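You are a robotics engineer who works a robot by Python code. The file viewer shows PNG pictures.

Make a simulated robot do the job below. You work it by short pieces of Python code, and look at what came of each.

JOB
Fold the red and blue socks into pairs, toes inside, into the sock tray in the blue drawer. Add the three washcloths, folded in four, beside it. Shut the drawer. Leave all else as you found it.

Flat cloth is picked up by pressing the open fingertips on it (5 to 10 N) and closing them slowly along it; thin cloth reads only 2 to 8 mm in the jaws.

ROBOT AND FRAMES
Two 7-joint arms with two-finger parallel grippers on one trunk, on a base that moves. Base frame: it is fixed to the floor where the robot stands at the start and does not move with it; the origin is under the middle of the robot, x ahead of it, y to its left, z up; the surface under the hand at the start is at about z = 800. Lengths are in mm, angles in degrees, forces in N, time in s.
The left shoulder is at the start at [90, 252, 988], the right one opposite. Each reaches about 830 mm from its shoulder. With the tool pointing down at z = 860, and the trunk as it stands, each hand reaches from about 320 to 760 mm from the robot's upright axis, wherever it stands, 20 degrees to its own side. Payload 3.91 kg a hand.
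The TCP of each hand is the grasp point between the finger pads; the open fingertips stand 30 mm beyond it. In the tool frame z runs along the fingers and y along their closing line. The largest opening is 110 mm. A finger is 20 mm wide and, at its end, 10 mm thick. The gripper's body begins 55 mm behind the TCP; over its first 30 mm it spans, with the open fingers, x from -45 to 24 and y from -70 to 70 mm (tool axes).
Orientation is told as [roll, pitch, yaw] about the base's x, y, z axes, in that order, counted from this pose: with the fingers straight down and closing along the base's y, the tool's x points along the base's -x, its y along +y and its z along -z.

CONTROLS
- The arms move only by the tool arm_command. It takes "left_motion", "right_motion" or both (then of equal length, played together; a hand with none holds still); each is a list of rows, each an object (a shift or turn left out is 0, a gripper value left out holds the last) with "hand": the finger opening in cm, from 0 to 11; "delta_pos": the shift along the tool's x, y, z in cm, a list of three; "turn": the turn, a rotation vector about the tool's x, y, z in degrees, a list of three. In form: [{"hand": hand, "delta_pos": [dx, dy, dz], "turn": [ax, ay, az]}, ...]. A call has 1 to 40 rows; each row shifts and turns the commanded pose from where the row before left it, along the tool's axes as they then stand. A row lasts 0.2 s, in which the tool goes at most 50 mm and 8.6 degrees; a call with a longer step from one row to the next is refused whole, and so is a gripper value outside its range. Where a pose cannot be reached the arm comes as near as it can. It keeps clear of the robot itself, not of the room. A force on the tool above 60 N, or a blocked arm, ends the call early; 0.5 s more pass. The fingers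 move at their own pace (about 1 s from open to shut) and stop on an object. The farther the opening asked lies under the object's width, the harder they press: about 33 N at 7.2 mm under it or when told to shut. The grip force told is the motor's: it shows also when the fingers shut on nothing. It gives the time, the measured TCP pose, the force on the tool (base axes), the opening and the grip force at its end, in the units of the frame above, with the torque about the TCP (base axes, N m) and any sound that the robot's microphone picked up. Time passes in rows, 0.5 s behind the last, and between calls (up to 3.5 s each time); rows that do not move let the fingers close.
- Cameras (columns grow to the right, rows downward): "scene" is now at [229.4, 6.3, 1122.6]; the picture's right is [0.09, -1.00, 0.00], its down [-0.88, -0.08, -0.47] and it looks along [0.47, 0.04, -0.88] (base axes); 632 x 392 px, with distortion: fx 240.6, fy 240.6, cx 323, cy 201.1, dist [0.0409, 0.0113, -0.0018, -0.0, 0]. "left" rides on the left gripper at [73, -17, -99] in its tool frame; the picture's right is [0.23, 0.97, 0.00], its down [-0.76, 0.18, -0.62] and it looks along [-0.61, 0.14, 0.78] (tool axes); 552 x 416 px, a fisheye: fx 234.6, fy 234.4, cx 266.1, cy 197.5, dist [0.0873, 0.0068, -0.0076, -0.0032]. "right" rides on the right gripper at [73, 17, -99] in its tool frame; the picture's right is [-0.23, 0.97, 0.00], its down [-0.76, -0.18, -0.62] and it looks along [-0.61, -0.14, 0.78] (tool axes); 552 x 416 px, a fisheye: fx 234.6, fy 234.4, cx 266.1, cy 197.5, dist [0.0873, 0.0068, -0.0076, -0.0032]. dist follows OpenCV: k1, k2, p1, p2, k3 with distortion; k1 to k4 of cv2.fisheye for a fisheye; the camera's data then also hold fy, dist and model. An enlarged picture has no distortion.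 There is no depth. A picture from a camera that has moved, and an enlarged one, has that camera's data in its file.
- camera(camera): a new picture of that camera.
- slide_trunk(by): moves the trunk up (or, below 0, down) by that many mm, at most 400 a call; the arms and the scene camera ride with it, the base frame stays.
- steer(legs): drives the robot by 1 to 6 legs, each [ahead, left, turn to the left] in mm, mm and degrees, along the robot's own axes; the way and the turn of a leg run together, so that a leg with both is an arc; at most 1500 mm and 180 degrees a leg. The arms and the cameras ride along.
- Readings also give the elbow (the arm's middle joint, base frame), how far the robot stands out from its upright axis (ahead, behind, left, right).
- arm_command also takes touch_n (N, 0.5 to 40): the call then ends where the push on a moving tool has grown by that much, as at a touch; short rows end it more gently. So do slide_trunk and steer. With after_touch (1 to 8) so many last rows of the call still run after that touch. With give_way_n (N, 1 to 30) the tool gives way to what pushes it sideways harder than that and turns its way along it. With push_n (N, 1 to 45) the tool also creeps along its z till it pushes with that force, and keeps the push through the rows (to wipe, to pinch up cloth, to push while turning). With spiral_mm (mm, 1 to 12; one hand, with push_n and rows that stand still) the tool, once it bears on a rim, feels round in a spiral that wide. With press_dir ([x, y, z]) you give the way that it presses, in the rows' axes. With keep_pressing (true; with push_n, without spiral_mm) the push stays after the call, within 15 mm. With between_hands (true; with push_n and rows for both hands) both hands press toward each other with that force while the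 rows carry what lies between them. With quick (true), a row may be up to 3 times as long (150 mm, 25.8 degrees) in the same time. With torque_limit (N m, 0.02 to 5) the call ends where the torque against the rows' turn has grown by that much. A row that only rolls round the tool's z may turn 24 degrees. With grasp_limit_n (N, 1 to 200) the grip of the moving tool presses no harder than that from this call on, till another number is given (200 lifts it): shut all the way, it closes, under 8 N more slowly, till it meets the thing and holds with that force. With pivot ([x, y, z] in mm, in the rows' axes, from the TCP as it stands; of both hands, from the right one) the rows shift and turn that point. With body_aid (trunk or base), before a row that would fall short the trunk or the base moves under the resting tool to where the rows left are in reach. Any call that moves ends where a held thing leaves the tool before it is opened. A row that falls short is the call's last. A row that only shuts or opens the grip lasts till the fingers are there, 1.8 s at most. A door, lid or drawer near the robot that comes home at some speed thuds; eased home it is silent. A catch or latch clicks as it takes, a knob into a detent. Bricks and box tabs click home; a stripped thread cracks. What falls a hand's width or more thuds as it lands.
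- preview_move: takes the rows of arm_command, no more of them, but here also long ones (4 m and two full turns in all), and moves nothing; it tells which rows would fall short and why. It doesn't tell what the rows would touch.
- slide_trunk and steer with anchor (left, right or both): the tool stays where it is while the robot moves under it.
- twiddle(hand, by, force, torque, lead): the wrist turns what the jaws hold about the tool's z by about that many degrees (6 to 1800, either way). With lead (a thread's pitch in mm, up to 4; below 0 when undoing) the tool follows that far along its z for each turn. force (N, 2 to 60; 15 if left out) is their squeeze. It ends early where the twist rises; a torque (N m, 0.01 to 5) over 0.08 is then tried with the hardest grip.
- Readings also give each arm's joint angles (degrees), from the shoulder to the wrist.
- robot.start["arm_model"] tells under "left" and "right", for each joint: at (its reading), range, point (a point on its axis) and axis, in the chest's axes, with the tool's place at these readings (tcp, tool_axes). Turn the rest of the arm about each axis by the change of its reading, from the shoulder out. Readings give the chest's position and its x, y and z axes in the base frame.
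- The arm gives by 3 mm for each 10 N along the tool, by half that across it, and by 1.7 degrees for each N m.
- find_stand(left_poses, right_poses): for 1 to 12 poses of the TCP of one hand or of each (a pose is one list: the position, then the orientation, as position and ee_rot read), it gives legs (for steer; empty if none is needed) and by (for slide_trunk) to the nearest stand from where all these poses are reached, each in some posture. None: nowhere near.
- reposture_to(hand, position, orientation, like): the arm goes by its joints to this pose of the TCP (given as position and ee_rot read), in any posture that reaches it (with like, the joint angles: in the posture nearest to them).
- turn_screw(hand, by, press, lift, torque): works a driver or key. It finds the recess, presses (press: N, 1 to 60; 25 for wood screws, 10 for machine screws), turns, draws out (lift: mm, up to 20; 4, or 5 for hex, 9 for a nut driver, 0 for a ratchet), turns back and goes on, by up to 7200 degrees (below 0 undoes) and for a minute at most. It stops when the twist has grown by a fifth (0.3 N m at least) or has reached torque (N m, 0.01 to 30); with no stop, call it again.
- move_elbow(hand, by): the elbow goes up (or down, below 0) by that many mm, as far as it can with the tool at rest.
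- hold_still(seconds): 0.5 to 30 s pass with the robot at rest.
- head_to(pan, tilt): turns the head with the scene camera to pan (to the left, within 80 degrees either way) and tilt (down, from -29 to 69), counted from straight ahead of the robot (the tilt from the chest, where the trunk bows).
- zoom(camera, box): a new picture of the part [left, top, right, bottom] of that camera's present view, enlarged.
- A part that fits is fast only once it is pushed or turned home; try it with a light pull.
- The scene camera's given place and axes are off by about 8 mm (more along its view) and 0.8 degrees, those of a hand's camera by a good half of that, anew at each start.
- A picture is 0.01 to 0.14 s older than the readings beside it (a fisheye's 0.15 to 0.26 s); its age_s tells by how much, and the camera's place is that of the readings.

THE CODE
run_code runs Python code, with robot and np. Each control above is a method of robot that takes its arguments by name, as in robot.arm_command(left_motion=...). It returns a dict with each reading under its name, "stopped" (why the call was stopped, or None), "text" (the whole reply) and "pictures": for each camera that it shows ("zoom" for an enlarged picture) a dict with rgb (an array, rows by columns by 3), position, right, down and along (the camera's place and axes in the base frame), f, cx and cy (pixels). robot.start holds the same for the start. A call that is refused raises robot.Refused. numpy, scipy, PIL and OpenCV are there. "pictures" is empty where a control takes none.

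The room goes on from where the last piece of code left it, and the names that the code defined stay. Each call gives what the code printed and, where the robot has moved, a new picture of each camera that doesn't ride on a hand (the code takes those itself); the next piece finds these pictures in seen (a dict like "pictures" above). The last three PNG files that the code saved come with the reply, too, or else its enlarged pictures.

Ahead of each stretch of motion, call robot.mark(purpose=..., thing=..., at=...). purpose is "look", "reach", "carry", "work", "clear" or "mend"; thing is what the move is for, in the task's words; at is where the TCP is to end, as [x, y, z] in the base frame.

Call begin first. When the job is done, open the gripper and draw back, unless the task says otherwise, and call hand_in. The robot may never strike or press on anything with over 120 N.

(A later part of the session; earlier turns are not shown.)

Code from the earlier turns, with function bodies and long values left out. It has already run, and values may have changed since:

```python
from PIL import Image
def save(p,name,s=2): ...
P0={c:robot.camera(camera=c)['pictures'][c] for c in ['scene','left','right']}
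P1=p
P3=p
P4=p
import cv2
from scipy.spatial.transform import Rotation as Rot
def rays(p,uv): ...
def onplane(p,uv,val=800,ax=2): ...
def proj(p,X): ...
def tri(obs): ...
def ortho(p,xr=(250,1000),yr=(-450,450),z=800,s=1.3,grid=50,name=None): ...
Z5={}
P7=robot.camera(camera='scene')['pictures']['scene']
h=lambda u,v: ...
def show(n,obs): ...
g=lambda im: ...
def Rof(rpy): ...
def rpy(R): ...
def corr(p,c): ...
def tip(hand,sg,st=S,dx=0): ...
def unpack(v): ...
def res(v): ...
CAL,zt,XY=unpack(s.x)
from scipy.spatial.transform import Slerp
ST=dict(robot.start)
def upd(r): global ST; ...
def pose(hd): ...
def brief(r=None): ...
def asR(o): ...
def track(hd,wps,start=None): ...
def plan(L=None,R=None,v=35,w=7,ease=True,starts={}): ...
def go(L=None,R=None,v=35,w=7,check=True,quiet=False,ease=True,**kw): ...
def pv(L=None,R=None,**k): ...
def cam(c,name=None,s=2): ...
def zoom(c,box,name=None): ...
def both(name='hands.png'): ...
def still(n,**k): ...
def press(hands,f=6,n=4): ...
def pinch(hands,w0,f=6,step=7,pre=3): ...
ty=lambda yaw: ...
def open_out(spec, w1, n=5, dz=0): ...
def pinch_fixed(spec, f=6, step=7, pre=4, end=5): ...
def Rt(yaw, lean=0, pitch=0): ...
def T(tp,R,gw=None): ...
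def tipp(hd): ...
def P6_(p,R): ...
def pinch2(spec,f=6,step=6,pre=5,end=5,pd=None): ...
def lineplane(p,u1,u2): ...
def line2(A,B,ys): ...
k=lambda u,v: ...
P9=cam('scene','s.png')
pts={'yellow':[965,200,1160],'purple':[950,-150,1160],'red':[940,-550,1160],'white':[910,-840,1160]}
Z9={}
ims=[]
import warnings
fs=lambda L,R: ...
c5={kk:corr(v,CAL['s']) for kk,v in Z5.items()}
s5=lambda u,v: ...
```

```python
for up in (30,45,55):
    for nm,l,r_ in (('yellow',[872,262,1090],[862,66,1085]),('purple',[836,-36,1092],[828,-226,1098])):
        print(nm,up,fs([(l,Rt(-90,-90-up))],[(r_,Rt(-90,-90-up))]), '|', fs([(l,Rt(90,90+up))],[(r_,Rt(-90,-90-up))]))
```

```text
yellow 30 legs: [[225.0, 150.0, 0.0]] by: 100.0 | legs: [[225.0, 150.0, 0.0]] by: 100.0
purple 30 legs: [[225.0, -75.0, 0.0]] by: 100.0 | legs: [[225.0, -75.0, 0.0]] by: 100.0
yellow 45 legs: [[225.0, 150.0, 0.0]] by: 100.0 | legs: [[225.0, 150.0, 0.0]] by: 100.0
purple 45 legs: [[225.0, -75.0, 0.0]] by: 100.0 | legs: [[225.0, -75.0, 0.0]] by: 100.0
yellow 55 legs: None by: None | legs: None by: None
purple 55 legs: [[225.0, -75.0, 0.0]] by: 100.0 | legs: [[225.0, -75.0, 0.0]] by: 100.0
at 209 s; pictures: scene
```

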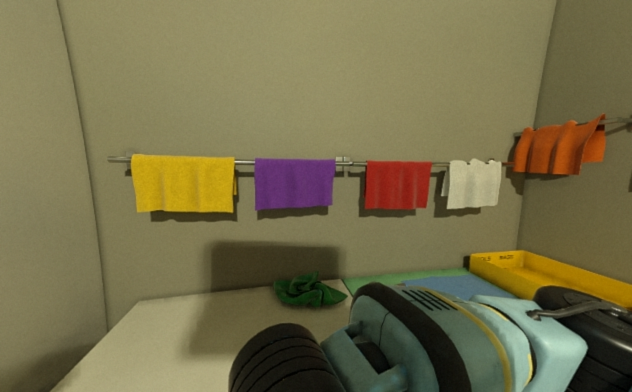

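```python
def chain(hd,sg,off,y):
    o=np.array([*off,0]); f=lambda p,ln:(np.array(p,float)-o,Rt(90*sg,ln*sg))
    return [f([560,y,900],20),f([680,y,970],80),f([840,y,1040],132),f([868,y,1088],135),f([700,y,1120],100),f([620,y,1120],60),f([640,y,960],45),f([500,y,840],40)]
for off in ((200,150),(170,150)):
  for hd,y in (('left',262),('right',66)):
    for sg in (1,-1):
        m=plan(**{hd[0].upper():chain(hd,sg,off,y)},v=48,w=8.3,ease=False)
        rows=m[hd+'_motion']
        # preview with long rows
        Ps,Rs,_=track(hd,chain(hd,sg,off,y))
        rows=[{'delta_pos':(Rs[i].T@(Ps[i+1]-Ps[i])/10).tolist(),'turn':np.degrees(Rot.from_matrix(Rs[i].T@Rs[i+1]).as_rotvec()).tolist()} for i in range(len(Ps)-1)]
        print(off,hd,sg,robot.preview_move(**{hd+'_motion':rows})['text'][:230])
```

```text
(200, 150) left 1 left hand would fall short: row 3, 4, 6, 7, 8 (row 3: joint 7 at its end (1 is at the shoulder); short by 22.0 mm and 7.0 degrees; the last pose is in reach with the trunk moved by 50.0 mm; with body_aid the robot looks for a plac
(200, 150) left -1 left hand would fall short: row 8 (row 8: joint 4 at its end (1 is at the shoulder); short by 8.0 mm and 0.0 degrees; the last pose is in reach with the trunk moved by 50.0 mm; with body_aid the robot looks for a place from which 
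(200, 150) right 1 right hand would fall short: row 1, 2, 3, 4, 5, 6, 7 (row 1: joint 7 at its end (1 is at the shoulder); short by 8.0 mm and 8.0 degrees; another posture of the arm reaches the last pose; with body_aid the robot looks for a place f
(200, 150) right -1 right hand would fall short: row 3, 4, 5 (row 3: joint 1, 3, 5 at its end (1 is at the shoulder); short by 109.0 mm and 33.0 degrees; another posture of the arm reaches the last pose; with body_aid the robot looks for a place from
(170, 150) left 1 left hand would fall short: row 3, 4, 5, 6, 7, 8 (row 3: joint 7 at its end (1 is at the shoulder); short by 31.0 mm and 9.0 degrees; another posture of the arm reaches the last pose; with body_aid the robot looks for a place from
(170, 150) left -1 every row is in reach
(170, 150) right 1 right hand would fall short: row 1, 2, 3, 4, 5, 6, 7 (row 1: joint 7 at its end (1 is at the shoulder); short by 16.0 mm and 12.0 degrees; another posture of the arm reaches the last pose; with body_aid the robot looks for a place
(170, 150) right -1 right hand would fall short: row 3, 4, 5 (row 3: joint 3, 5 at its end (1 is at the shoulder); short by 112.0 mm and 34.0 degrees; another posture of the arm reaches the last pose; with body_aid the robot looks for a place from wh
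at 209 s; pictures: scene
```

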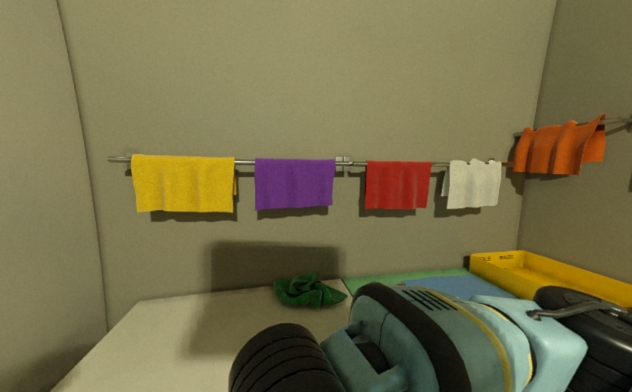

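```python
AM=robot.start['arm_model']
def fk(hd,q,cp=None,ca=None):
    m=AM[hd]; cp=np.array(ST['chest position'] if cp is None else cp,float); ca=np.array(ST['chest axes'] if ca is None else ca,float).T
    R=np.eye(3);t=np.zeros(3);pts=[];axs=[]
    for i in range(7):
        a=np.array(m['axis'][i]);a=a/np.linalg.norm(a);p=np.array(m['point'][i])
        pts.append(R@p+t);axs.append(R@a)
        Ri=Rot.from_rotvec(a*np.radians(q[i]-m['at'][i])).as_matrix()
        t=t+R@(p-Ri@p);R=R@Ri
    P=R@np.array(m['tcp'])+t; TR=R@np.array(m['tool_axes']).T
    return cp+ca@P,ca@TR,cp+np.array(pts)@ca.T,np.array(axs)@ca.T
for hd in('left','right'):
    P,R,pts,ax=fk(hd,ST[hd+'_joint angles']); print(P,ST[hd+'_position'],rpy(R),pts[3],ST[hd+'_elbow'])
def ik(hd,P,R,q0,cp=None,ca=None,it=60):
    q=np.array(q0,float); lim=np.array(AM[hd]['range'])
    for _ in range(it):
        p,r,pts,ax=fk(hd,q,cp,ca)
        e=np.r_[(P-p),Rot.from_matrix(R@r.T).as_rotvec()*200]
        if np.linalg.norm(e)<0.3: break
        J=np.vstack([np.cross(ax,p-pts).T,ax.T*200])
        dq=np.degrees(J.T@np.linalg.solve(J@J.T+25*np.eye(6),e))
        dq*=min(1,10/np.abs(dq).max())
        q=np.clip(q+dq,lim[:,0],lim[:,1])
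    return q,np.linalg.norm(e)
def follow(hd,wps,q0,cp=None,start=None,pr=True):
    Ps,Rs,_=track(hd,wps,start); q=np.array(q0,float); out=[]
    for i in range(len(Ps)-1):
        sl=Slerp([0,1],Rot.from_matrix([Rs[i],Rs[i+1]])); worst=0
        for t in np.linspace(0,1,16)[1:]:
            q,e=ik(hd,Ps[i]+(Ps[i+1]-Ps[i])*t,sl(t).as_matrix(),q,cp); worst=max(worst,e)
        out.append((q.copy(),worst))
        if pr: print('  ',Ps[i+1],q.round(),'err',round(worst,1),'elbow',fk(hd,q,cp)[2][3].round())
    return out
for hd,y,sg in (('left',262,-1),('right',66,-1)):
    print(hd); follow(hd,chain(hd,sg,(185,150),y),ST[hd+'_joint angles'])
```

```text
[299.8 331.  879.9] [300.2, 330.4, 879.5] [-0.1  0.1 -2.1] [  97.7  558.8 1019.7] [98.1, 559.1, 1019.9]
[269.4 -40.3 879.8] [269.7, -40.4, 879.7] [ 0.1 -0.3 -2.2] [ 286.  -346.7 1035.5] [286.1, -347.0, 1035.2]
left
   [375. 112. 900.] [140.  34. -89. 119.  84. -91.  -6.] err 0.0 elbow [ 253.  415. 1058.]
   [495. 112. 970.] [ 140.   34. -102.  121.   16.  -84.    9.] err 0.0 elbow [ 256.  413. 1049.]
   [ 655.  112. 1040.] [ 129.   16. -110.   67.  -44.  -74.   41.] err 0.0 elbow [297. 316. 994.]
   [ 683.  112. 1088.] [ 131.   11. -109.   54.  -45.  -68.   46.] err 0.0 elbow [ 301.  288. 1008.]
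   [ 515.  112. 1120.] [149.  33. -99. 114.   8. -80.   6.] err 0.0 elbow [ 243.  409. 1099.]
   [ 435.  112. 1120.] [159.  33. -85. 113.  65. -90. -11.] err 0.0 elbow [ 216.  409. 1150.]
   [455. 112. 960.] [145.  34. -92. 116.  63. -84.  -6.] err 0.1 elbow [ 247.  412. 1082.]
   [315. 112. 840.] [ 136.   33. -100.  142.   54.  -94.   20.] err 0.3 elbow [ 260.  410. 1034.]
right
   [375. -84. 900.] [138.  29. -87. 116. -97.  92.  -4.] err 0.2 elbow [ 267. -389. 1053.]
   [495. -84. 970.] [ 140.   29. -102.  119. -163.   86.   10.] err 0.0 elbow [ 268. -386. 1054.]
   [ 655.  -84. 1040.] [ 149.   -9. -147.   66. -164.   85.   69.] err 86.4 elbow [ 279. -185. 1093.]
   [ 683.  -84. 1088.] [ 147.  -10. -147.   53. -164.   77.   69.] err 94.9 elbow [ 282. -180. 1081.]
   [ 515.  -84. 1120.] [ 170.   21. -123.  112. -162.   77.   28.] err 85.3 elbow [ 212. -348. 1197.]
   [ 435.  -84. 1120.] [ 170.   28.  -98.  111. -109.   81.   -5.] err 0.3 elbow [ 194. -383. 1198.]
   [455. -84. 960.] [ 156.   27. -105.  113. -111.   76.    0.] err 0.1 elbow [ 240. -379. 1136.]
   [315. -84. 840.] [ 149.   24. -110.  139. -121.   85.   29.] err 0.3 elbow [ 264. -362. 1099.]
at 209 s; pictures: none, as the robot has not moved
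```

```python
robot.mark(purpose='reach',thing='yellow washcloth',at=[340,270,910])
go(L=[([340,270,910],Rt(-90,-8),40)],v=30,w=8)
a=cam('left','l.png')
zl=zoom('left',[0,60,200,330],'z1.png')
print(a['position'])
```

```text
t 212.1 stopped: None base [-117.8, 2.9, -0.1] chest [-47.1, 0.1, 1000.2]
  left [339.6, 270.0, 910.4] [8.0, 0.0, -89.9] F [0.1, -0.4, -0.4] w 40.5 gf 0.1 elb [153.1, 527.0, 1036.0] q [140, 60, -85, 122, 98, -97, -27]
  right [269.7, -40.4, 879.7] [0.1, -0.3, -2.3] F [0.2, 0.1, -0.7] w 31.7 gf 0.1 elb [286.1, -347.0, 1035.2] q [134, 22, -82, 119, -79, 95, -79]
  >> left joints allow a turn about the tool's z of: [140.0, -200.0]
[ 307.7  340.3 1001.3]
at 212 s; pictures: scene, l.png, z1.png
```

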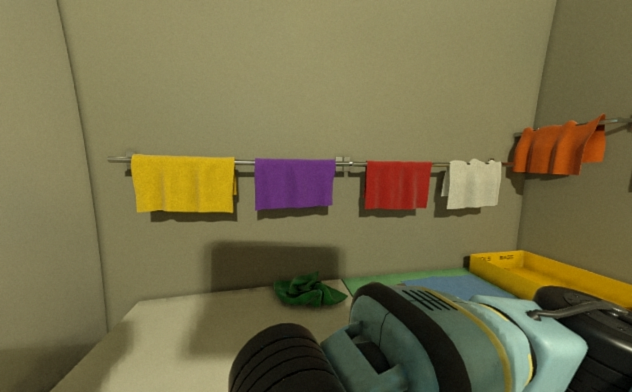

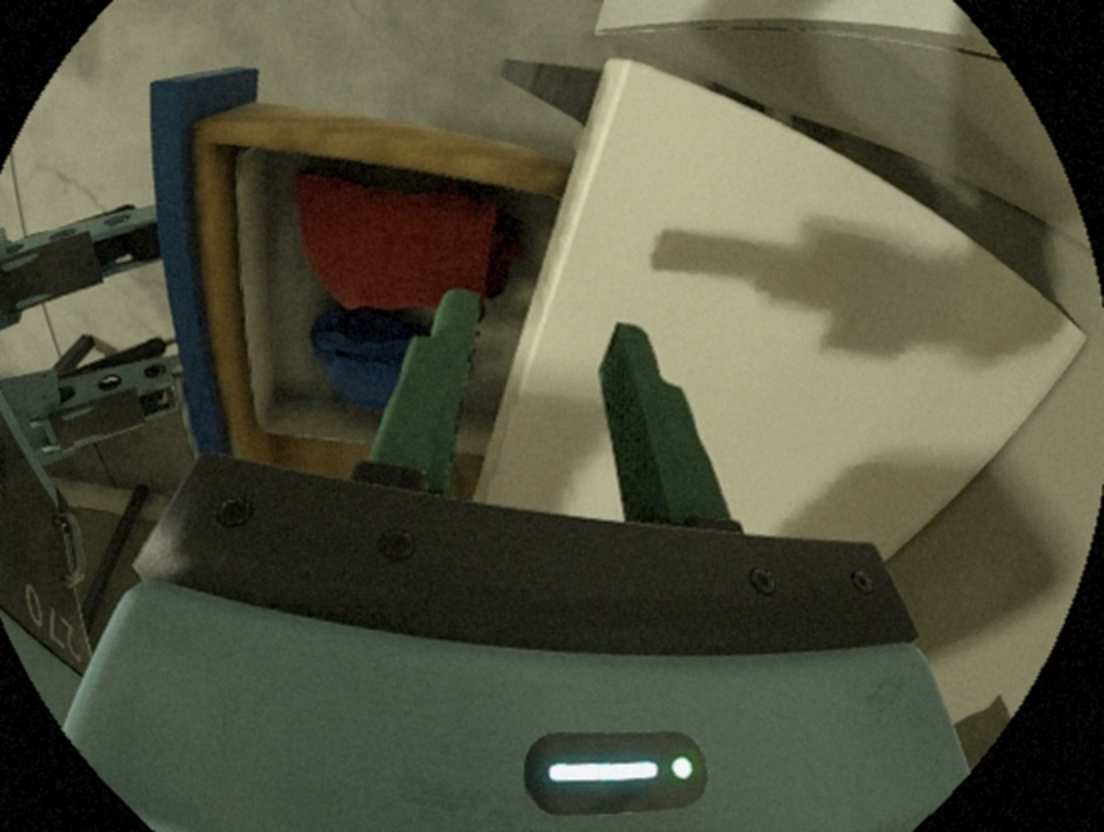

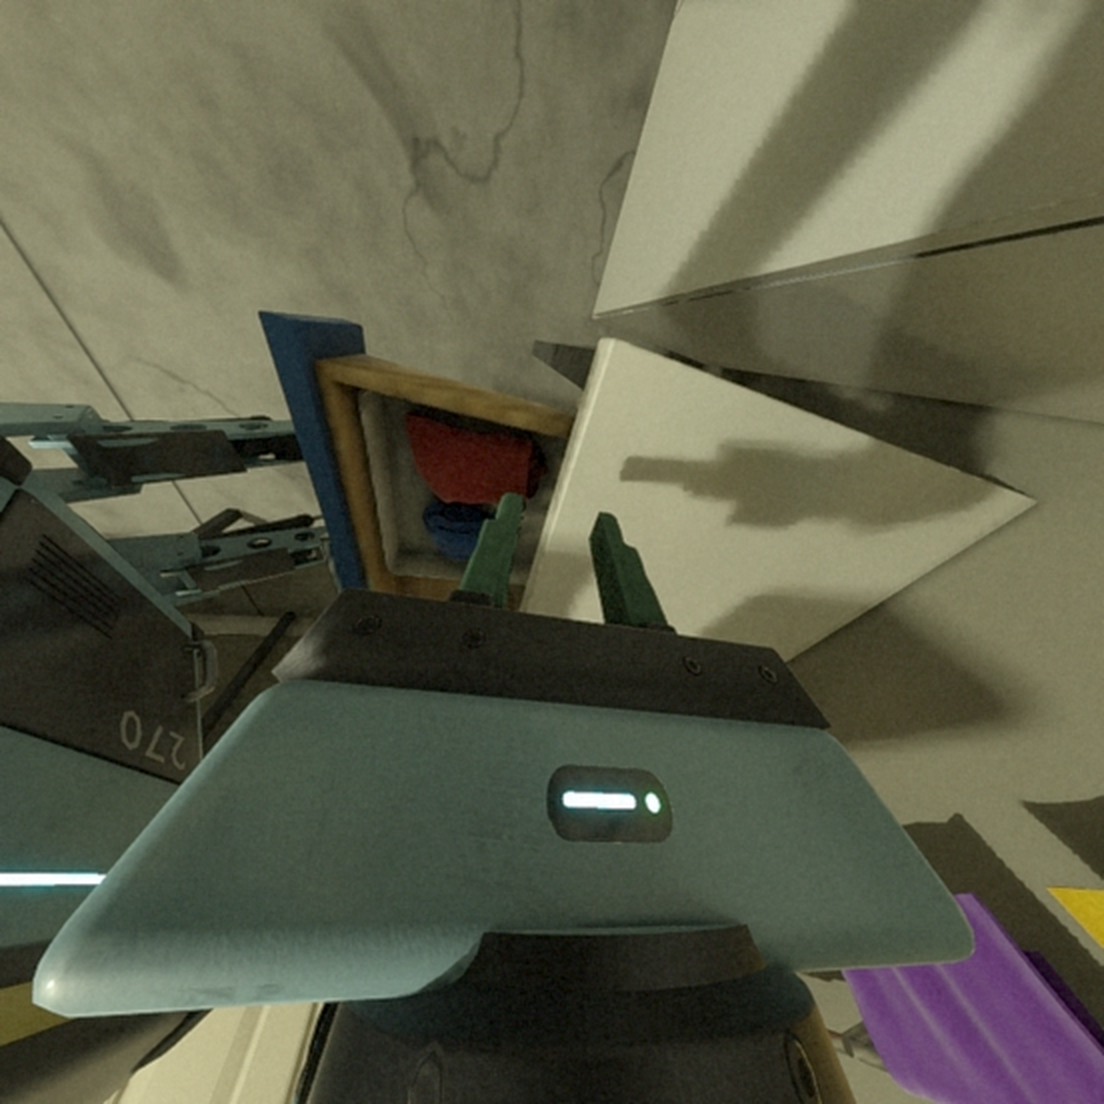

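```python
for n,uv in [('plate bottom far',(20,485)),('plate corner',(195,628)),('plate upper',(205,760)),('vent',(75,585)),('seam left',(0,725)),('seam right',(180,782)),('led',(100,878))]:
    print(n,[onplane(zl,[h(*uv)],y,1)[0].round().tolist() for y in (-150,-80,0,80)])
for n,uv in [('near leg top a',(90,410)),('near leg top b',(290,422)),('far leg a',(170,538)),('far leg b',(320,530))]:
    print(n,[onplane(zl,[h(*uv)],z_,2)[0].round().tolist() for z_ in (200,300,400,500)],[onplane(zl,[h(*uv)],y,1)[0].round().tolist() for y in ((150,200) if 'near' in n else (-150,-200))])
```

```text
plate bottom far [[-701.0, -150.0, 301.0], [-557.0, -80.0, 401.0], [-392.0, 0.0, 515.0], [-228.0, 80.0, 629.0]]
plate corner [[-153.0, -150.0, 669.0], [-87.0, -80.0, 716.0], [-12.0, 0.0, 770.0], [63.0, 80.0, 825.0]]
plate upper [[-12.0, -150.0, 861.0], [34.0, -80.0, 881.0], [86.0, 0.0, 904.0], [138.0, 80.0, 927.0]]
vent [[-369.0, -150.0, 583.0], [-272.0, -80.0, 643.0], [-162.0, 0.0, 711.0], [-51.0, 80.0, 779.0]]
seam left [[-238.0, -150.0, 804.0], [-160.0, -80.0, 832.0], [-71.0, 0.0, 864.0], [18.0, 80.0, 896.0]]
seam right [[-21.0, -150.0, 881.0], [26.0, -80.0, 898.0], [79.0, 0.0, 917.0], [133.0, 80.0, 937.0]]
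led [[-30.0, -150.0, 951.0], [18.0, -80.0, 958.0], [73.0, 0.0, 966.0], [128.0, 80.0, 974.0]]
near leg top a [[-582.0, 4.0, 200.0], [-471.0, 46.0, 300.0], [-360.0, 88.0, 400.0], [-249.0, 130.0, 500.0]] [[-196.0, 150.0, 548.0], [-64.0, 200.0, 667.0]]
near leg top b [[-195.0, 52.0, 200.0], [-132.0, 88.0, 300.0], [-69.0, 124.0, 400.0], [-7.0, 160.0, 500.0]] [[-24.0, 150.0, 472.0], [63.0, 200.0, 611.0]]
far leg a [[-635.0, -366.0, 200.0], [-518.0, -278.0, 300.0], [-400.0, -190.0, 400.0], [-282.0, -101.0, 500.0]] [[-347.0, -150.0, 445.0], [-414.0, -200.0, 388.0]]
far leg b [[-224.0, -287.0, 200.0], [-158.0, -209.0, 300.0], [-92.0, -130.0, 400.0], [-25.0, -52.0, 500.0]] [[-108.0, -150.0, 375.0], [-151.0, -200.0, 311.0]]
at 212 s; pictures: none, as the robot has not moved
```

```python
def segd(a,b,c):
    a,b,c=map(np.array,(a,b,c)); t=np.clip((c-a)@(b-a)/((b-a)@(b-a)),0,1); return np.linalg.norm(a+t*(b-a)-c)
def cupd(hd,q,cp=None,ca=None):
    p,r,pts,_=fk(hd,q,cp,ca); e=pts[3][:2]; w=pts[5][:2]
    best=1e9
    for t in np.linspace(0,1,21):
        x,y=e+t*(w-e); dx=max(567-x,0); dy=max(466-0.04*max(x-567,0)-y,0); best=min(best,np.hypot(dx,dy))
    return best
cpv=np.array([40+73,90,1000.])
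for hd,y,sg in (('left',266,-1),('right',60,1)):
    f=lambda p,ln:(np.array(p,float),Rt(90*sg,ln*sg))
    st=f([560,y,950],60)
    q,e=ik(hd,*st,[140,34,-100,118,50,-86,0],cpv,it=200); print(hd,q.round(),e)
    W=[f([680,y,990],95),f([800,y,1030],125),f([858,y,1078],128),f([700,y,1120],100),f([620,y,1120],60),f([640,y,960],45),f([520,y,840],40)]
    o=follow(hd,W,q,cpv,st)
    if hd=='left': print([round(cupd(hd,x[0],cpv)) for x in o])
qr,e=ik('right',np.array([400,-60,950.]),Rt(90,60),[140,34,-100,118,50,-86,0],it=200); print(qr,e)
q0=np.array(ST['right_joint angles'])
for t in np.linspace(0,1,7): 
    p,r,pts,_=fk('right',q0+(qr-q0)*t); print(p,pts[5])
```

```text
left [145.  49. -98. 139.  43. -87.   4.] 0.100671161183943
   [680. 266. 990.] [ 137.   44. -105.  121.   -5.  -77.   12.] err 0.3 elbow [ 386.  551. 1027.]
   [ 800.  266. 1030.] [ 129.   29. -106.   81.  -42.  -69.   36.] err 0.3 elbow [434. 480. 993.]
   [ 858.  266. 1078.] [ 131.   20. -105.   60.  -45.  -59.   45.] err 0.1 elbow [ 451.  431. 1005.]
   [ 700.  266. 1120.] [ 149.   42. -101.  113.    6.  -70.    6.] err 0.0 elbow [ 377.  543. 1087.]
   [ 620.  266. 1120.] [164.  43. -93. 113.  67. -80. -17.] err 0.0 elbow [ 341.  545. 1148.]
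   [640. 266. 960.] [ 151.   42. -100.  114.   65.  -75.  -13.] err 0.1 elbow [ 373.  545. 1092.]
   [520. 266. 840.] [ 142.   47. -107.  139.   52.  -81.    8.] err 0.2 elbow [ 369.  567. 1047.]
[140, 85, 92, 137, 179, 141, 188]
right [144.  19. -95. 125.  46. -97.  14.] 0.020485455757604323
   [680.  60. 990.] [ 143.   16. -111.  108.    5.  -89.   20.] err 0.3 elbow [ 446. -229. 1072.]
   [ 800.   60. 1030.] [ 136.    5. -120.   68.  -25.  -78.   38.] err 0.3 elbow [ 461. -164. 1027.]
   [ 858.   60. 1078.] [ 134.   -4. -120.   41.  -27.  -63.   46.] err 0.2 elbow [ 458. -113. 1017.]
   [ 700.   60. 1120.] [ 155.   17. -106.  101.   13.  -80.   14.] err 0.0 elbow [ 421. -230. 1136.]
   [ 620.   60. 1120.] [162.  19. -91. 101.  65. -86.  -7.] err 0.0 elbow [ 394. -240. 1176.]
   [640.  60. 960.] [148.  19. -97. 102.  65. -81.  -3.] err 0.1 elbow [ 432. -240. 1106.]
   [520.  60. 840.] [ 141.   18. -103.  125.   58.  -88.   21.] err 0.2 elbow [ 447. -235. 1061.]
[144.3  24.8 -95.6 128.4  45.7 -95.9  13.2] 0.00527552247173819
[269.4 -40.1 880.1] [ 268.2  -40.5 1070.1]
[190.1  40.1 910.8] [ 262.1  -42.5 1066.1]
[164.8 104.  987.7] [ 256.2  -45.  1061.9]
[ 216.4  138.8 1052.9] [ 250.7  -48.  1057.7]
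[ 312.2  126.2 1059.1] [ 245.4  -51.5 1053.4]
[ 388.9   55.5 1007.8] [ 240.3  -55.5 1049.2]
[400. -60. 950.] [ 235.4  -59.9 1044.9]
at 212 s; pictures: none, as the robot has not moved
```

```python
tp=np.array([450,-70,970.]); Rr=Rt(90,70)
qr,e=ik('right',tp,Rr,[140,30,-100,118,40,-86,5],it=200); print(qr,e)
robot.mark(purpose='reach',thing='yellow washcloth',at=list(tp))
try:
    upd(robot.reposture_to(hand='right',position=[float(x) for x in tp],orientation=[float(x) for x in rpy(Rr)],like=[float(x) for x in qr])); brief()
except robot.Refused as ex: print('refused',ex)
```

```text
[143.7  26.9 -98.7 123.6  33.1 -91.2  10. ] 0.04727949066269497
t 217.4 stopped: None base [-117.8, 2.9, -0.1] chest [-46.6, 0.0, 999.2]
  left [340.1, 270.0, 909.9] [8.0, 0.0, -89.8] F [0.3, -0.1, -0.4] w 40.5 gf 0.1 elb [153.9, 527.0, 1035.8] q [140, 60, -86, 122, 98, -97, -27]
  right [449.8, -70.0, 970.4] [-69.9, -0.1, 90.1] F [-0.4, 0.3, -0.9] w 31.7 gf 0.1 elb [269.8, -378.0, 1060.0] q [140, 27, -95, 124, 32, -93, 7]
at 217 s; pictures: scene
```

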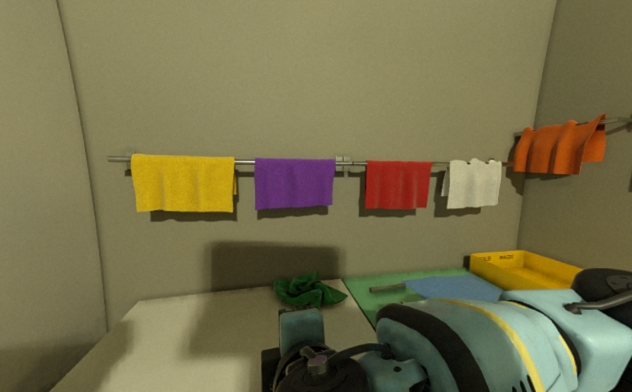

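```python
robot.mark(purpose='reach',thing='yellow washcloth',at=[700,262,1010])
go(L=[([460,188,975],Rt(-92,-75),50)],R=[([465,-30,975],Rt(88,75),50)],v=35,w=8,quiet=True)
upd(robot.steer(legs=[[160,72,0]],touch_n=15)); brief()
upd(robot.head_to(pan=6,tilt=18))
Pa=cam('scene','s.png'); a,b=both()
```

```text
t 223.7 stopped: None base [39.9, 72.1, -0.2] chest [114.1, 72.4, 999.8]
  left [620.7, 260.1, 974.9] [74.8, 0.0, -92.0] F [-0.1, -0.3, -0.3] w 50.4 gf 0.1 elb [359.9, 565.0, 1015.0] q [133, 51, -90, 132, 22, -80, -4]
  right [626.2, 42.0, 973.9] [-75.0, 0.0, 87.9] F [-0.3, 0.4, -1.0] w 49.5 gf 0.1 elb [447.0, -257.0, 1058.9] q [140, 19, -97, 116, 26, -96, 10]
at 225 s; pictures: scene, s.png, hands.png
```

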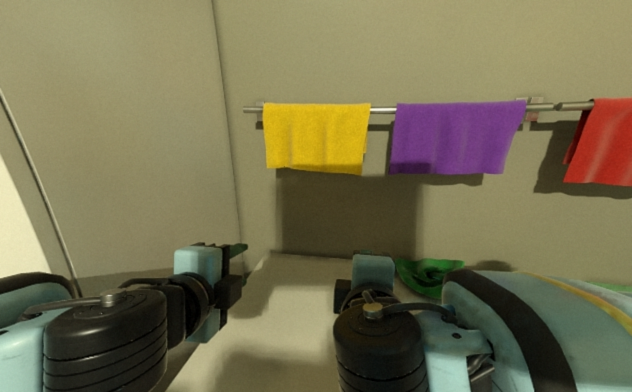

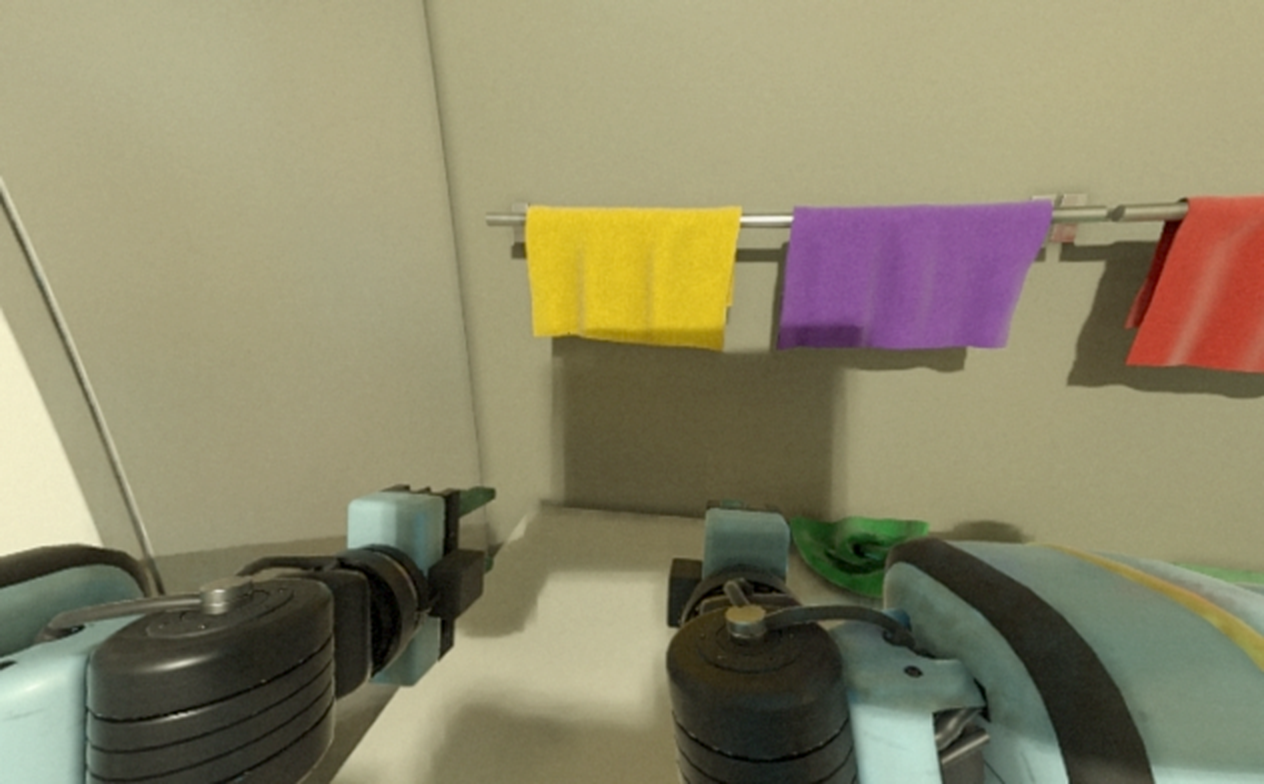

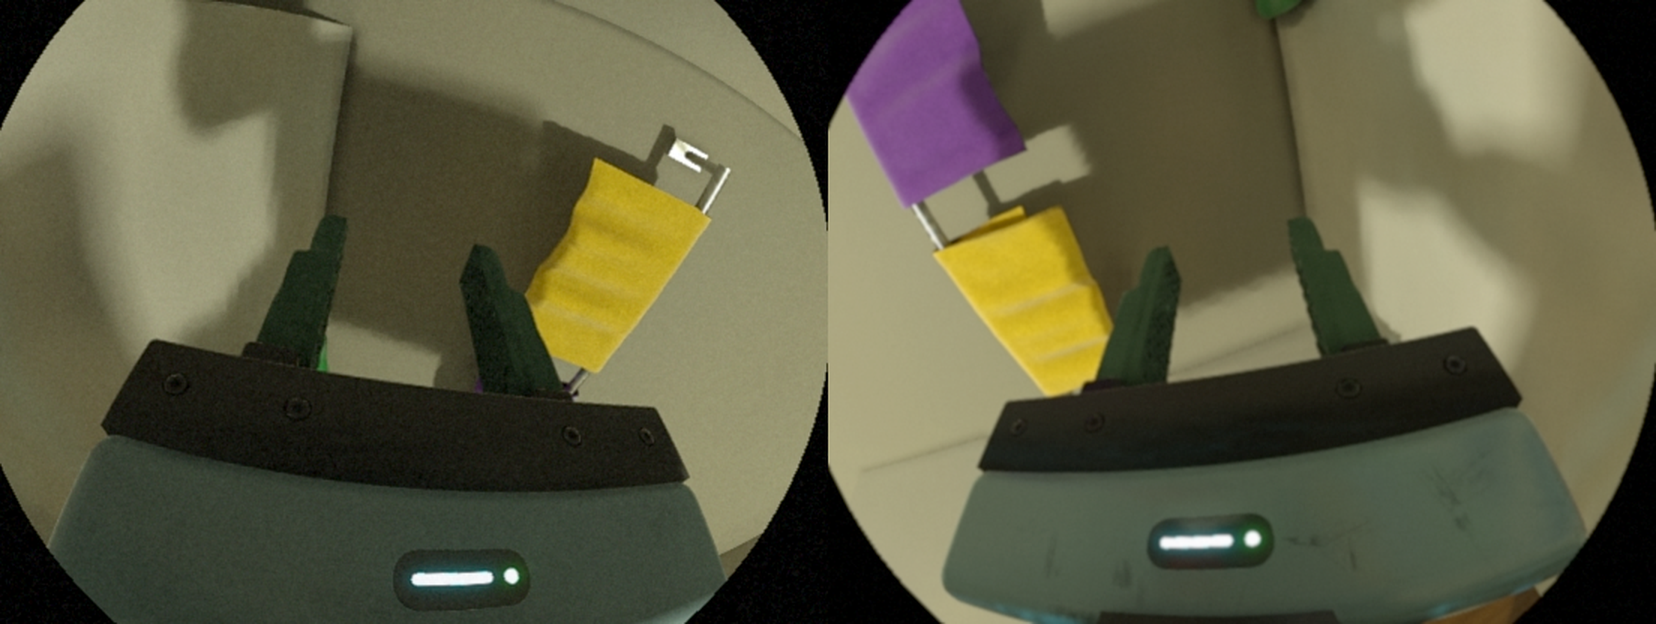

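```python
kb=lambda u,v:((u-828)/1.5-.17,v/1.5-.17); ka=lambda u,v:(u/1.5-.17,v/1.5-.17)
YBL=show('Y BL',[(Pa,h(535,336)),(a,ka(596,158)),(Z9['yellow'],(123,321))])
YBR=show('Y BR',[(Pa,h(722,351)),(b,kb(1060,207)),(Z9['yellow'],(542,324))])
show('Y back BR',[(Pa,h(732,306)),(b,kb(1023,206)),(Z9['yellow'],(558,241))])
show('Y TL',[(Pa,h(527,209)),(a,ka(711,217))])
show('Y TR',[(Pa,h(741,208)),(b,kb(934,252))])
PBL=show('P BL',[(Pa,h(777,349)),(b,kb(1026,148)),(Z9['purple'],(717-632,349))])
PBR=show('P BR',[(Pa,h(1005,347)),(Z9['purple'],(1162-632,318)),(corr(P3,CAL['s']),h(241,403))])
show('wall plate',[(Pa,h(519,222)),(a,ka(690,157))])
```

```text
Y BL [ 878.2  282.1 1094.9] [0.8 1.5 1.1]
Y BR [ 861.7   45.7 1085.8] [0.7 0.9 1.2]
Y back BR [ 898.8   36.3 1134.1] [0.2 0.  0.5]
Y TL [ 878.6  279.5 1241.3] [0.2 0.3]
Y TR [ 874.9   35.3 1242.4] [0.1 0.1]
P BL [ 858.3  -16.6 1090.3] [0.6 1.5 1.7]
P BR [ 858.  -254.4 1098.1] [0.3 2.4 0.9]
wall plate [ 961.   320.  1230.6] [0.3 0.3]
at 225 s; pictures: none, as the robot has not moved
```

```python
EL=38; ze=np.array([np.cos(np.radians(EL)),0,np.sin(np.radians(EL))]); ne=np.array([-ze[2],0,ze[0]])
RLg=Rt(-92,-90-EL); RRg=Rt(90,90+EL)
El=np.array([878,266,1095.]); Er=np.array([865,61,1087.])
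def gtip(E,depth=21,gap=5,w=50): return E+depth*ze+(w/2-gap)*ne
tl,tr=gtip(El),gtip(Er)
L=[T([750,264,1020],Rt(-92,-105),50),T(tl-45*ze,RLg,50)]
R_=[T([745,56,1015],Rt(89,105),50),T(tr-45*ze,RRg,50)]
pv(L+[T(tl,RLg)],R_+[T(tr,RRg)])
robot.mark(purpose='reach',thing='yellow washcloth',at=list(tl-30*ze))
r=go(L,R_,v=[30,20])
print('cupboard',cupd('left',ST['left_joint angles']))
def mark_pts(p,pts,s=2):
    im=np.array(g(p['rgb']).resize((p['rgb'].shape[1]*s,p['rgb'].shape[0]*s),Image.LANCZOS))
    for X in pts:
        u,v=(proj(p,X)[0]+.5)*s; cv2.circle(im,(int(u),int(v)),4,(255,0,0),-1)
    return im
a=cam('left'); b=cam('right')
Image.fromarray(mark_pts(a,[YBL,El])).save('l.png'); Image.fromarray(mark_pts(b,[YBR,Er])).save('r.png')
zoom('scene',[230,90,410,230],'z1.png');
```

```text
11 rows: every row is in reach
t 228.0 stopped: stopped in row 10 (left hand): the arm was blocked; the commanded pose is now the measured one base [37.9, 73.6, -0.1] chest [112.8, 72.4, 999.3]
  left [760.0, 259.5, 1037.6] [114.8, 0.1, -92.2] F [-0.1, -0.2, -0.2] w 50.4 gf 0.1 elb [404.0, 514.0, 968.9] q [122, 40, -90, 98, -33, -61, 17]
  right [762.4, 59.8, 1033.8] [-115.3, 0.2, 89.6] F [-0.9, 0.1, -0.9] w 49.5 gf 0.0 elb [459.0, -206.0, 1034.0] q [136, 10, -110, 82, -18, -80, 24]
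  >> left joints allow a turn about the tool's z of: [220.0, -290.0]
  >> right joints allow a turn about the tool's z of: [200.0, -220.0]
  >> the left forearm leant on something, up to 55 N
  >> hardest press of base, trunk or arm so far: 48 N
  >> stops so far: 1
  >> stopped in row 10 (left hand): the arm was blocked; the commanded pose is now the measured one
cupboard 102.70959031702743
at 228 s; hardest press of base, trunk or arm so far: 48 N; pictures: scene, l.png, r.png, z1.png
```

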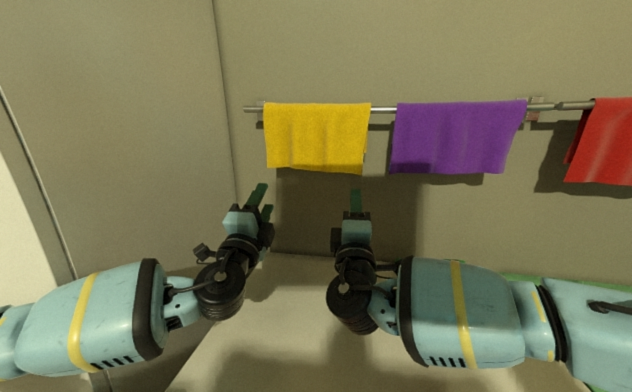

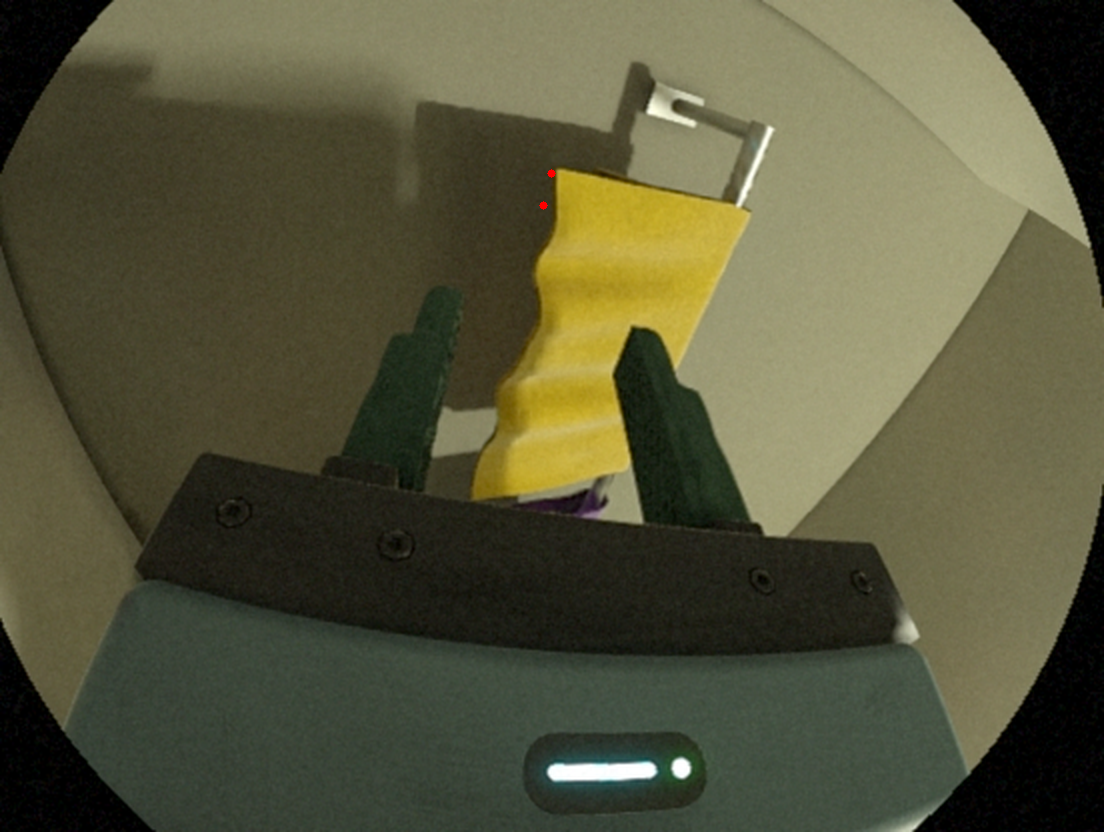

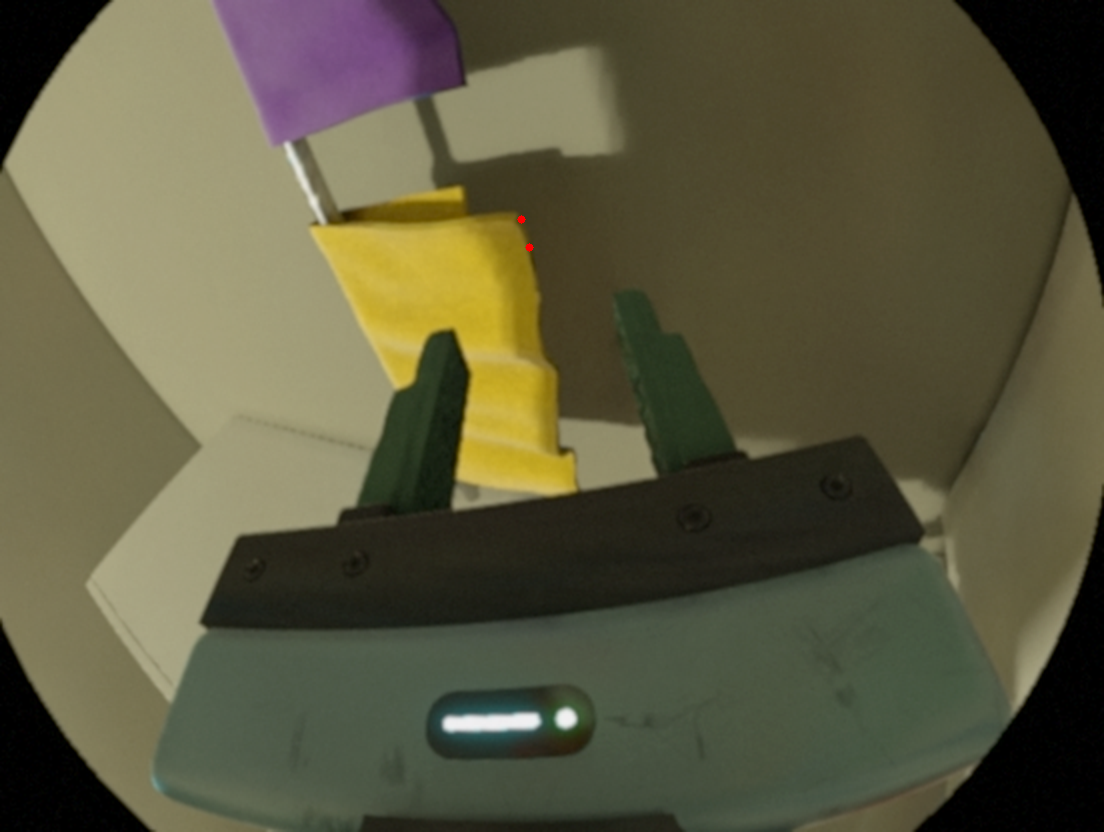

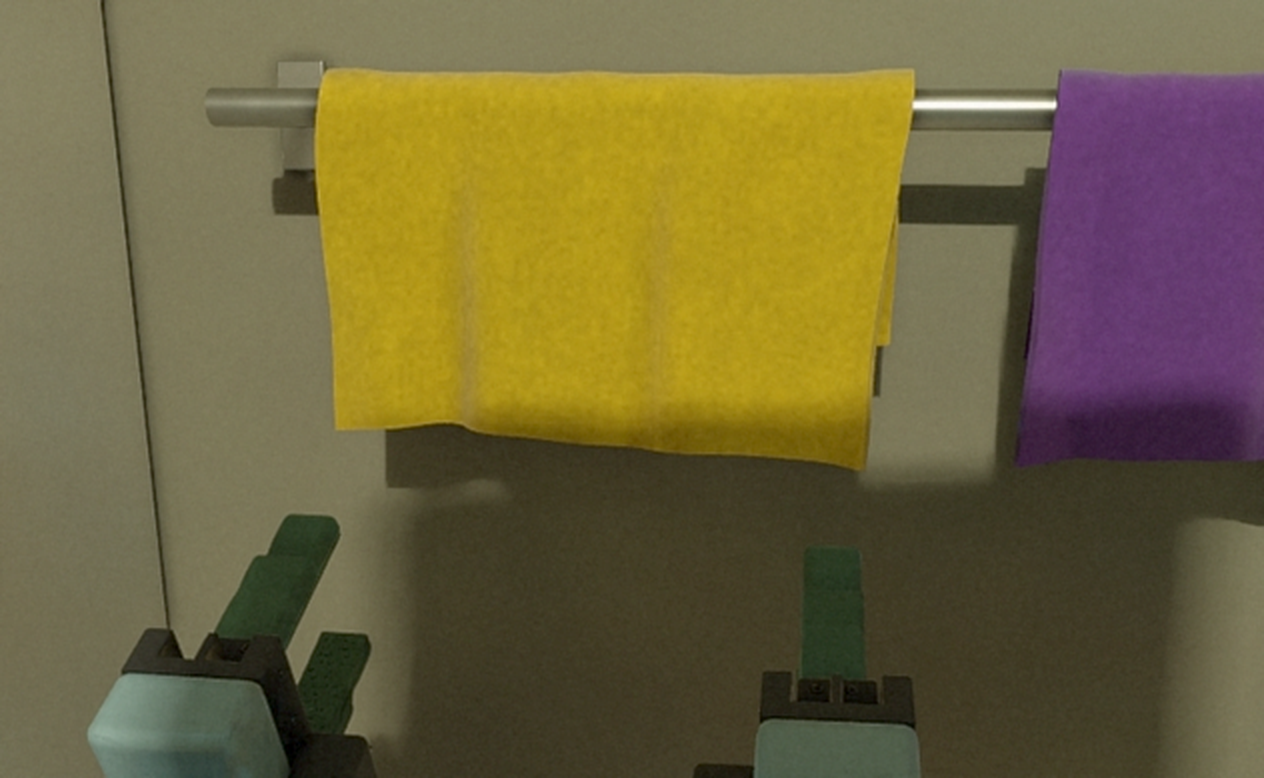

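```python
Pb=cam('scene','s.png')
C_=lambda p:corr(p,CAL['s'])
obs=[(C_(P4),h(838,150)),(C_(P4),h(863,0)),(C_(P7),h(1100,0)),(C_(P7),h(1010,350)),(C_(P0['scene']),h(20,58)),(C_(P0['scene']),h(270,290)),(C_(P1),h(65,455)),(corr(P0['left'],CAL['l']),h(815,305)),(corr(P0['left'],CAL['l']),h(1050,640)),(Pa,h(3,188)),(Pa,h(150,560))]
obs2=[(C_(P4),h(818,150)),(C_(P4),h(845,0)),(C_(P7),h(1072,0)),(C_(P7),h(988,350)),(corr(P0['left'],CAL['l']),h(812,275)),(corr(P0['left'],CAL['l']),h(1080,590)),(Pa,h(2,320)),(Pa,h(95,545))]
for O in (obs,obs2):
    A=[];B_=[]
    for p,uv in O:
        d=rays(p,uv)[0][:2]; d/=np.linalg.norm(d); n=np.array([-d[1],d[0]]); A.append(n);B_.append(n@p['position'][:2])
    X=np.linalg.lstsq(np.array(A),np.array(B_),rcond=None)[0]; print(X,np.array(A)@X-B_)
print('back corner',[onplane(Pa,[h(428,10),h(480,470)],965,0)])
p,r,pts,_=fk('left',ST['left_joint angles']); print(pts.round())
zoom('scene',[0,200,260,392],'z1.png');
```

```text
[545.3 434.8] [-0.1 -1.2  0.4 -0.4  0.3  0.2  1.  -3.1  2.5  1.1 -0.8]
[528.4 438.8] [-0.9  1.3  0.9  0.2  0.6  0.6 -0.5 -2.2]
back corner [array([[ 965. ,  408.9, 1456.6],
       [ 965. ,  414.9,  858.4]])]
[[129. 254. 987.]
 [129. 324. 987.]
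 [205. 388. 982.]
 [403. 514. 969.]
 [480. 445. 964.]
 [588. 266. 958.]
 [638. 264. 981.]]
at 228 s; hardest press of base, trunk or arm so far: 48 N; pictures: s.png, z1.png
```

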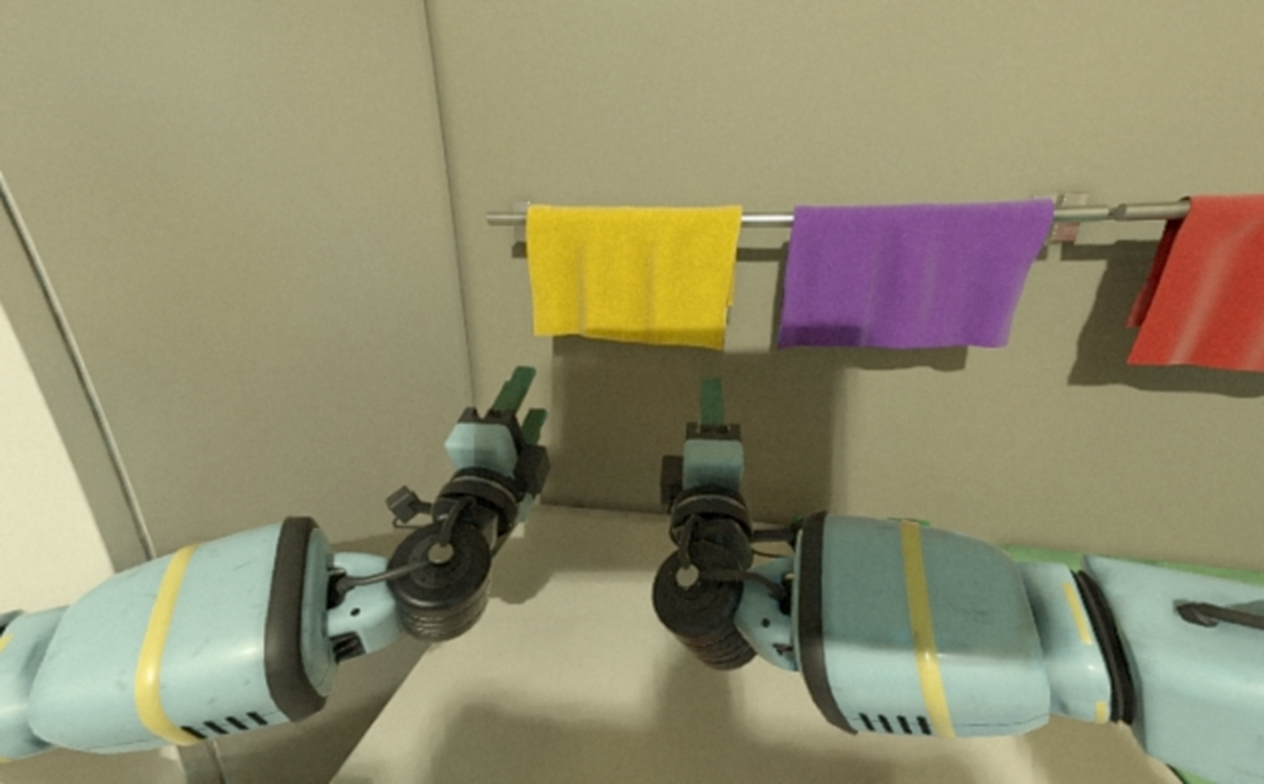

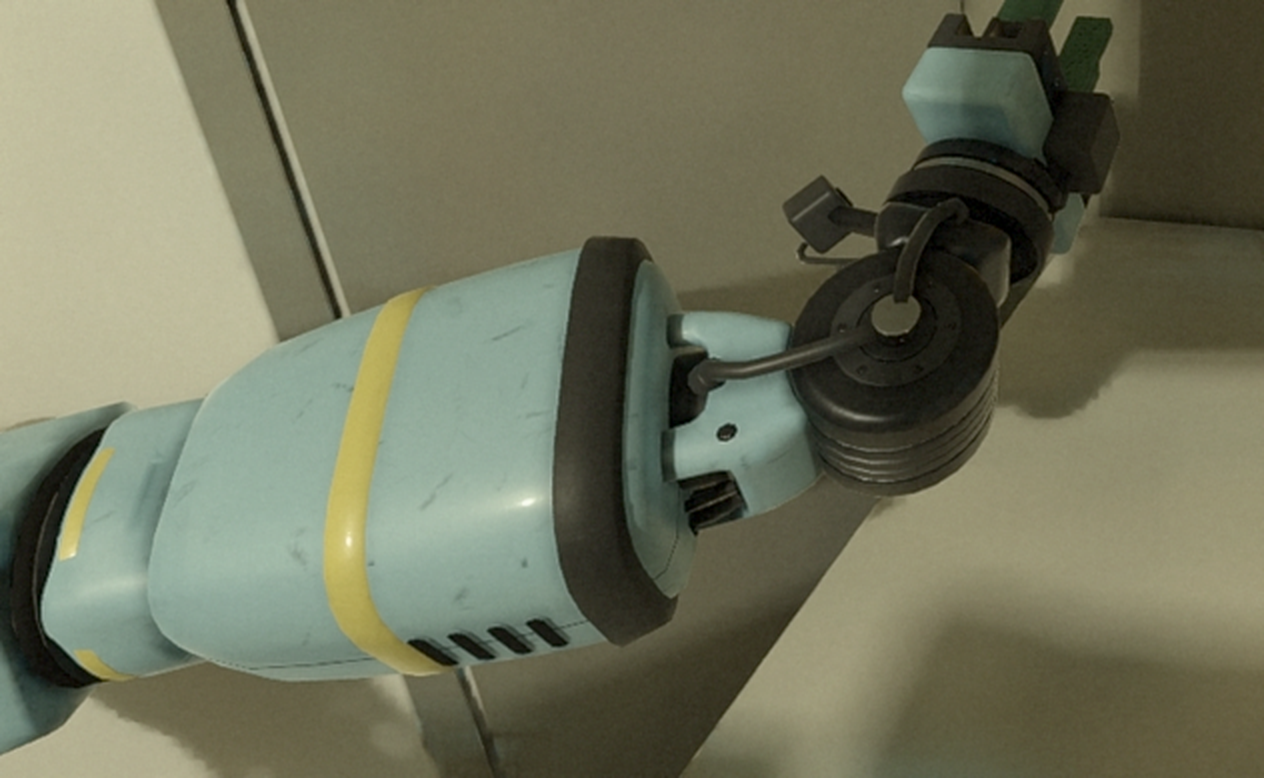

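```python
def cupd(hd,q,cp=None,ca=None):
    # clearance of the left arm's skin from the cupboard (mm)
    p,r,pts,_=fk(hd,q,cp,ca)
    S_=[(pts[3],55)]+[(pts[3]+(pts[4]-pts[3])*t,45) for t in (.5,1)]+[(pts[4]+(pts[5]-pts[4])*t,rad) for t,rad in((.15,38),(.3,48),(.45,55),(.6,60),(.75,55),(1,45))]+[(p+r@np.array([73,0,-105]),28)]
    best=1e9
    for c,rad in S_:
        x,y=c[:2]; dx=max(528+0.04*max(y-437,0)-x,0); dy=max(437-0.055*max(x-528,0)-y,0); best=min(best,np.hypot(dx,dy)-rad)
    return best
print('now',cupd('left',ST['left_joint angles']))
def swivel(hd,P,R,q,dz,cp=None,ca=None):
    q=np.array(q,float); z0=fk(hd,q,cp,ca)[2][3][2]; lim=np.array(AM[hd]['range'])
    for _ in range(200):
        p,r,pts,ax=fk(hd,q,cp,ca); 
        if abs(pts[3][2]-z0-dz)<2: break
        J=np.vstack([np.cross(ax,p-pts).T,ax.T*200]); n=np.linalg.svd(J)[2][-1]
        dzn=sum(n[i]*np.cross(ax[i],pts[3]-pts[i])[2] for i in range(3))
        q=q+n*np.sign(dzn)*np.sign(z0+dz-pts[3][2])*0.7
        q,_=ik(hd,P,R,q,cp,ca)
    return q
for dz in (100,140,170):
    q=swivel('left',*pose('left'),ST['left_joint angles'],dz); print(dz,q.round(),fk('left',q)[2][3].round(),round(cupd('left',q)))
    p0,R0_=pose('left'); P1_=tl-30*ze
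    o=follow('left',[(p0+(P1_-p0)*t,Slerp([0,1],Rot.from_matrix([R0_,RLg]))(t).as_matrix()) for t in (.33,.66,1)],q,pr=False)
    print([(round(cupd('left',x[0])),fk('left',x[0])[2][3].round().tolist()) for x in o])
```

```text
now -0.9471123074711585
100 [ 146.   34. -122.   99.  -25.  -71.   37.] [ 407.  491. 1068.] 1
[(-12, [418.0, 473.0, 1066.0]), (-11, [430.0, 449.0, 1061.0]), (7, [444.0, 416.0, 1051.0])]
140 [ 154.   29. -134.   99.  -20.  -75.   46.] [ 406.  467. 1107.] 8
[(0, [417.0, 450.0, 1101.0]), (4, [428.0, 429.0, 1091.0]), (19, [442.0, 400.0, 1075.0])]
170 [ 159.   23. -144.   99.  -15.  -77.   54.] [ 405.  439. 1137.] 22
[(17, [415.0, 425.0, 1128.0]), (21, [427.0, 407.0, 1114.0]), (33, [441.0, 382.0, 1092.0])]
at 228 s; hardest press of base, trunk or arm so far: 48 N; pictures: none, as the robot has not moved
```

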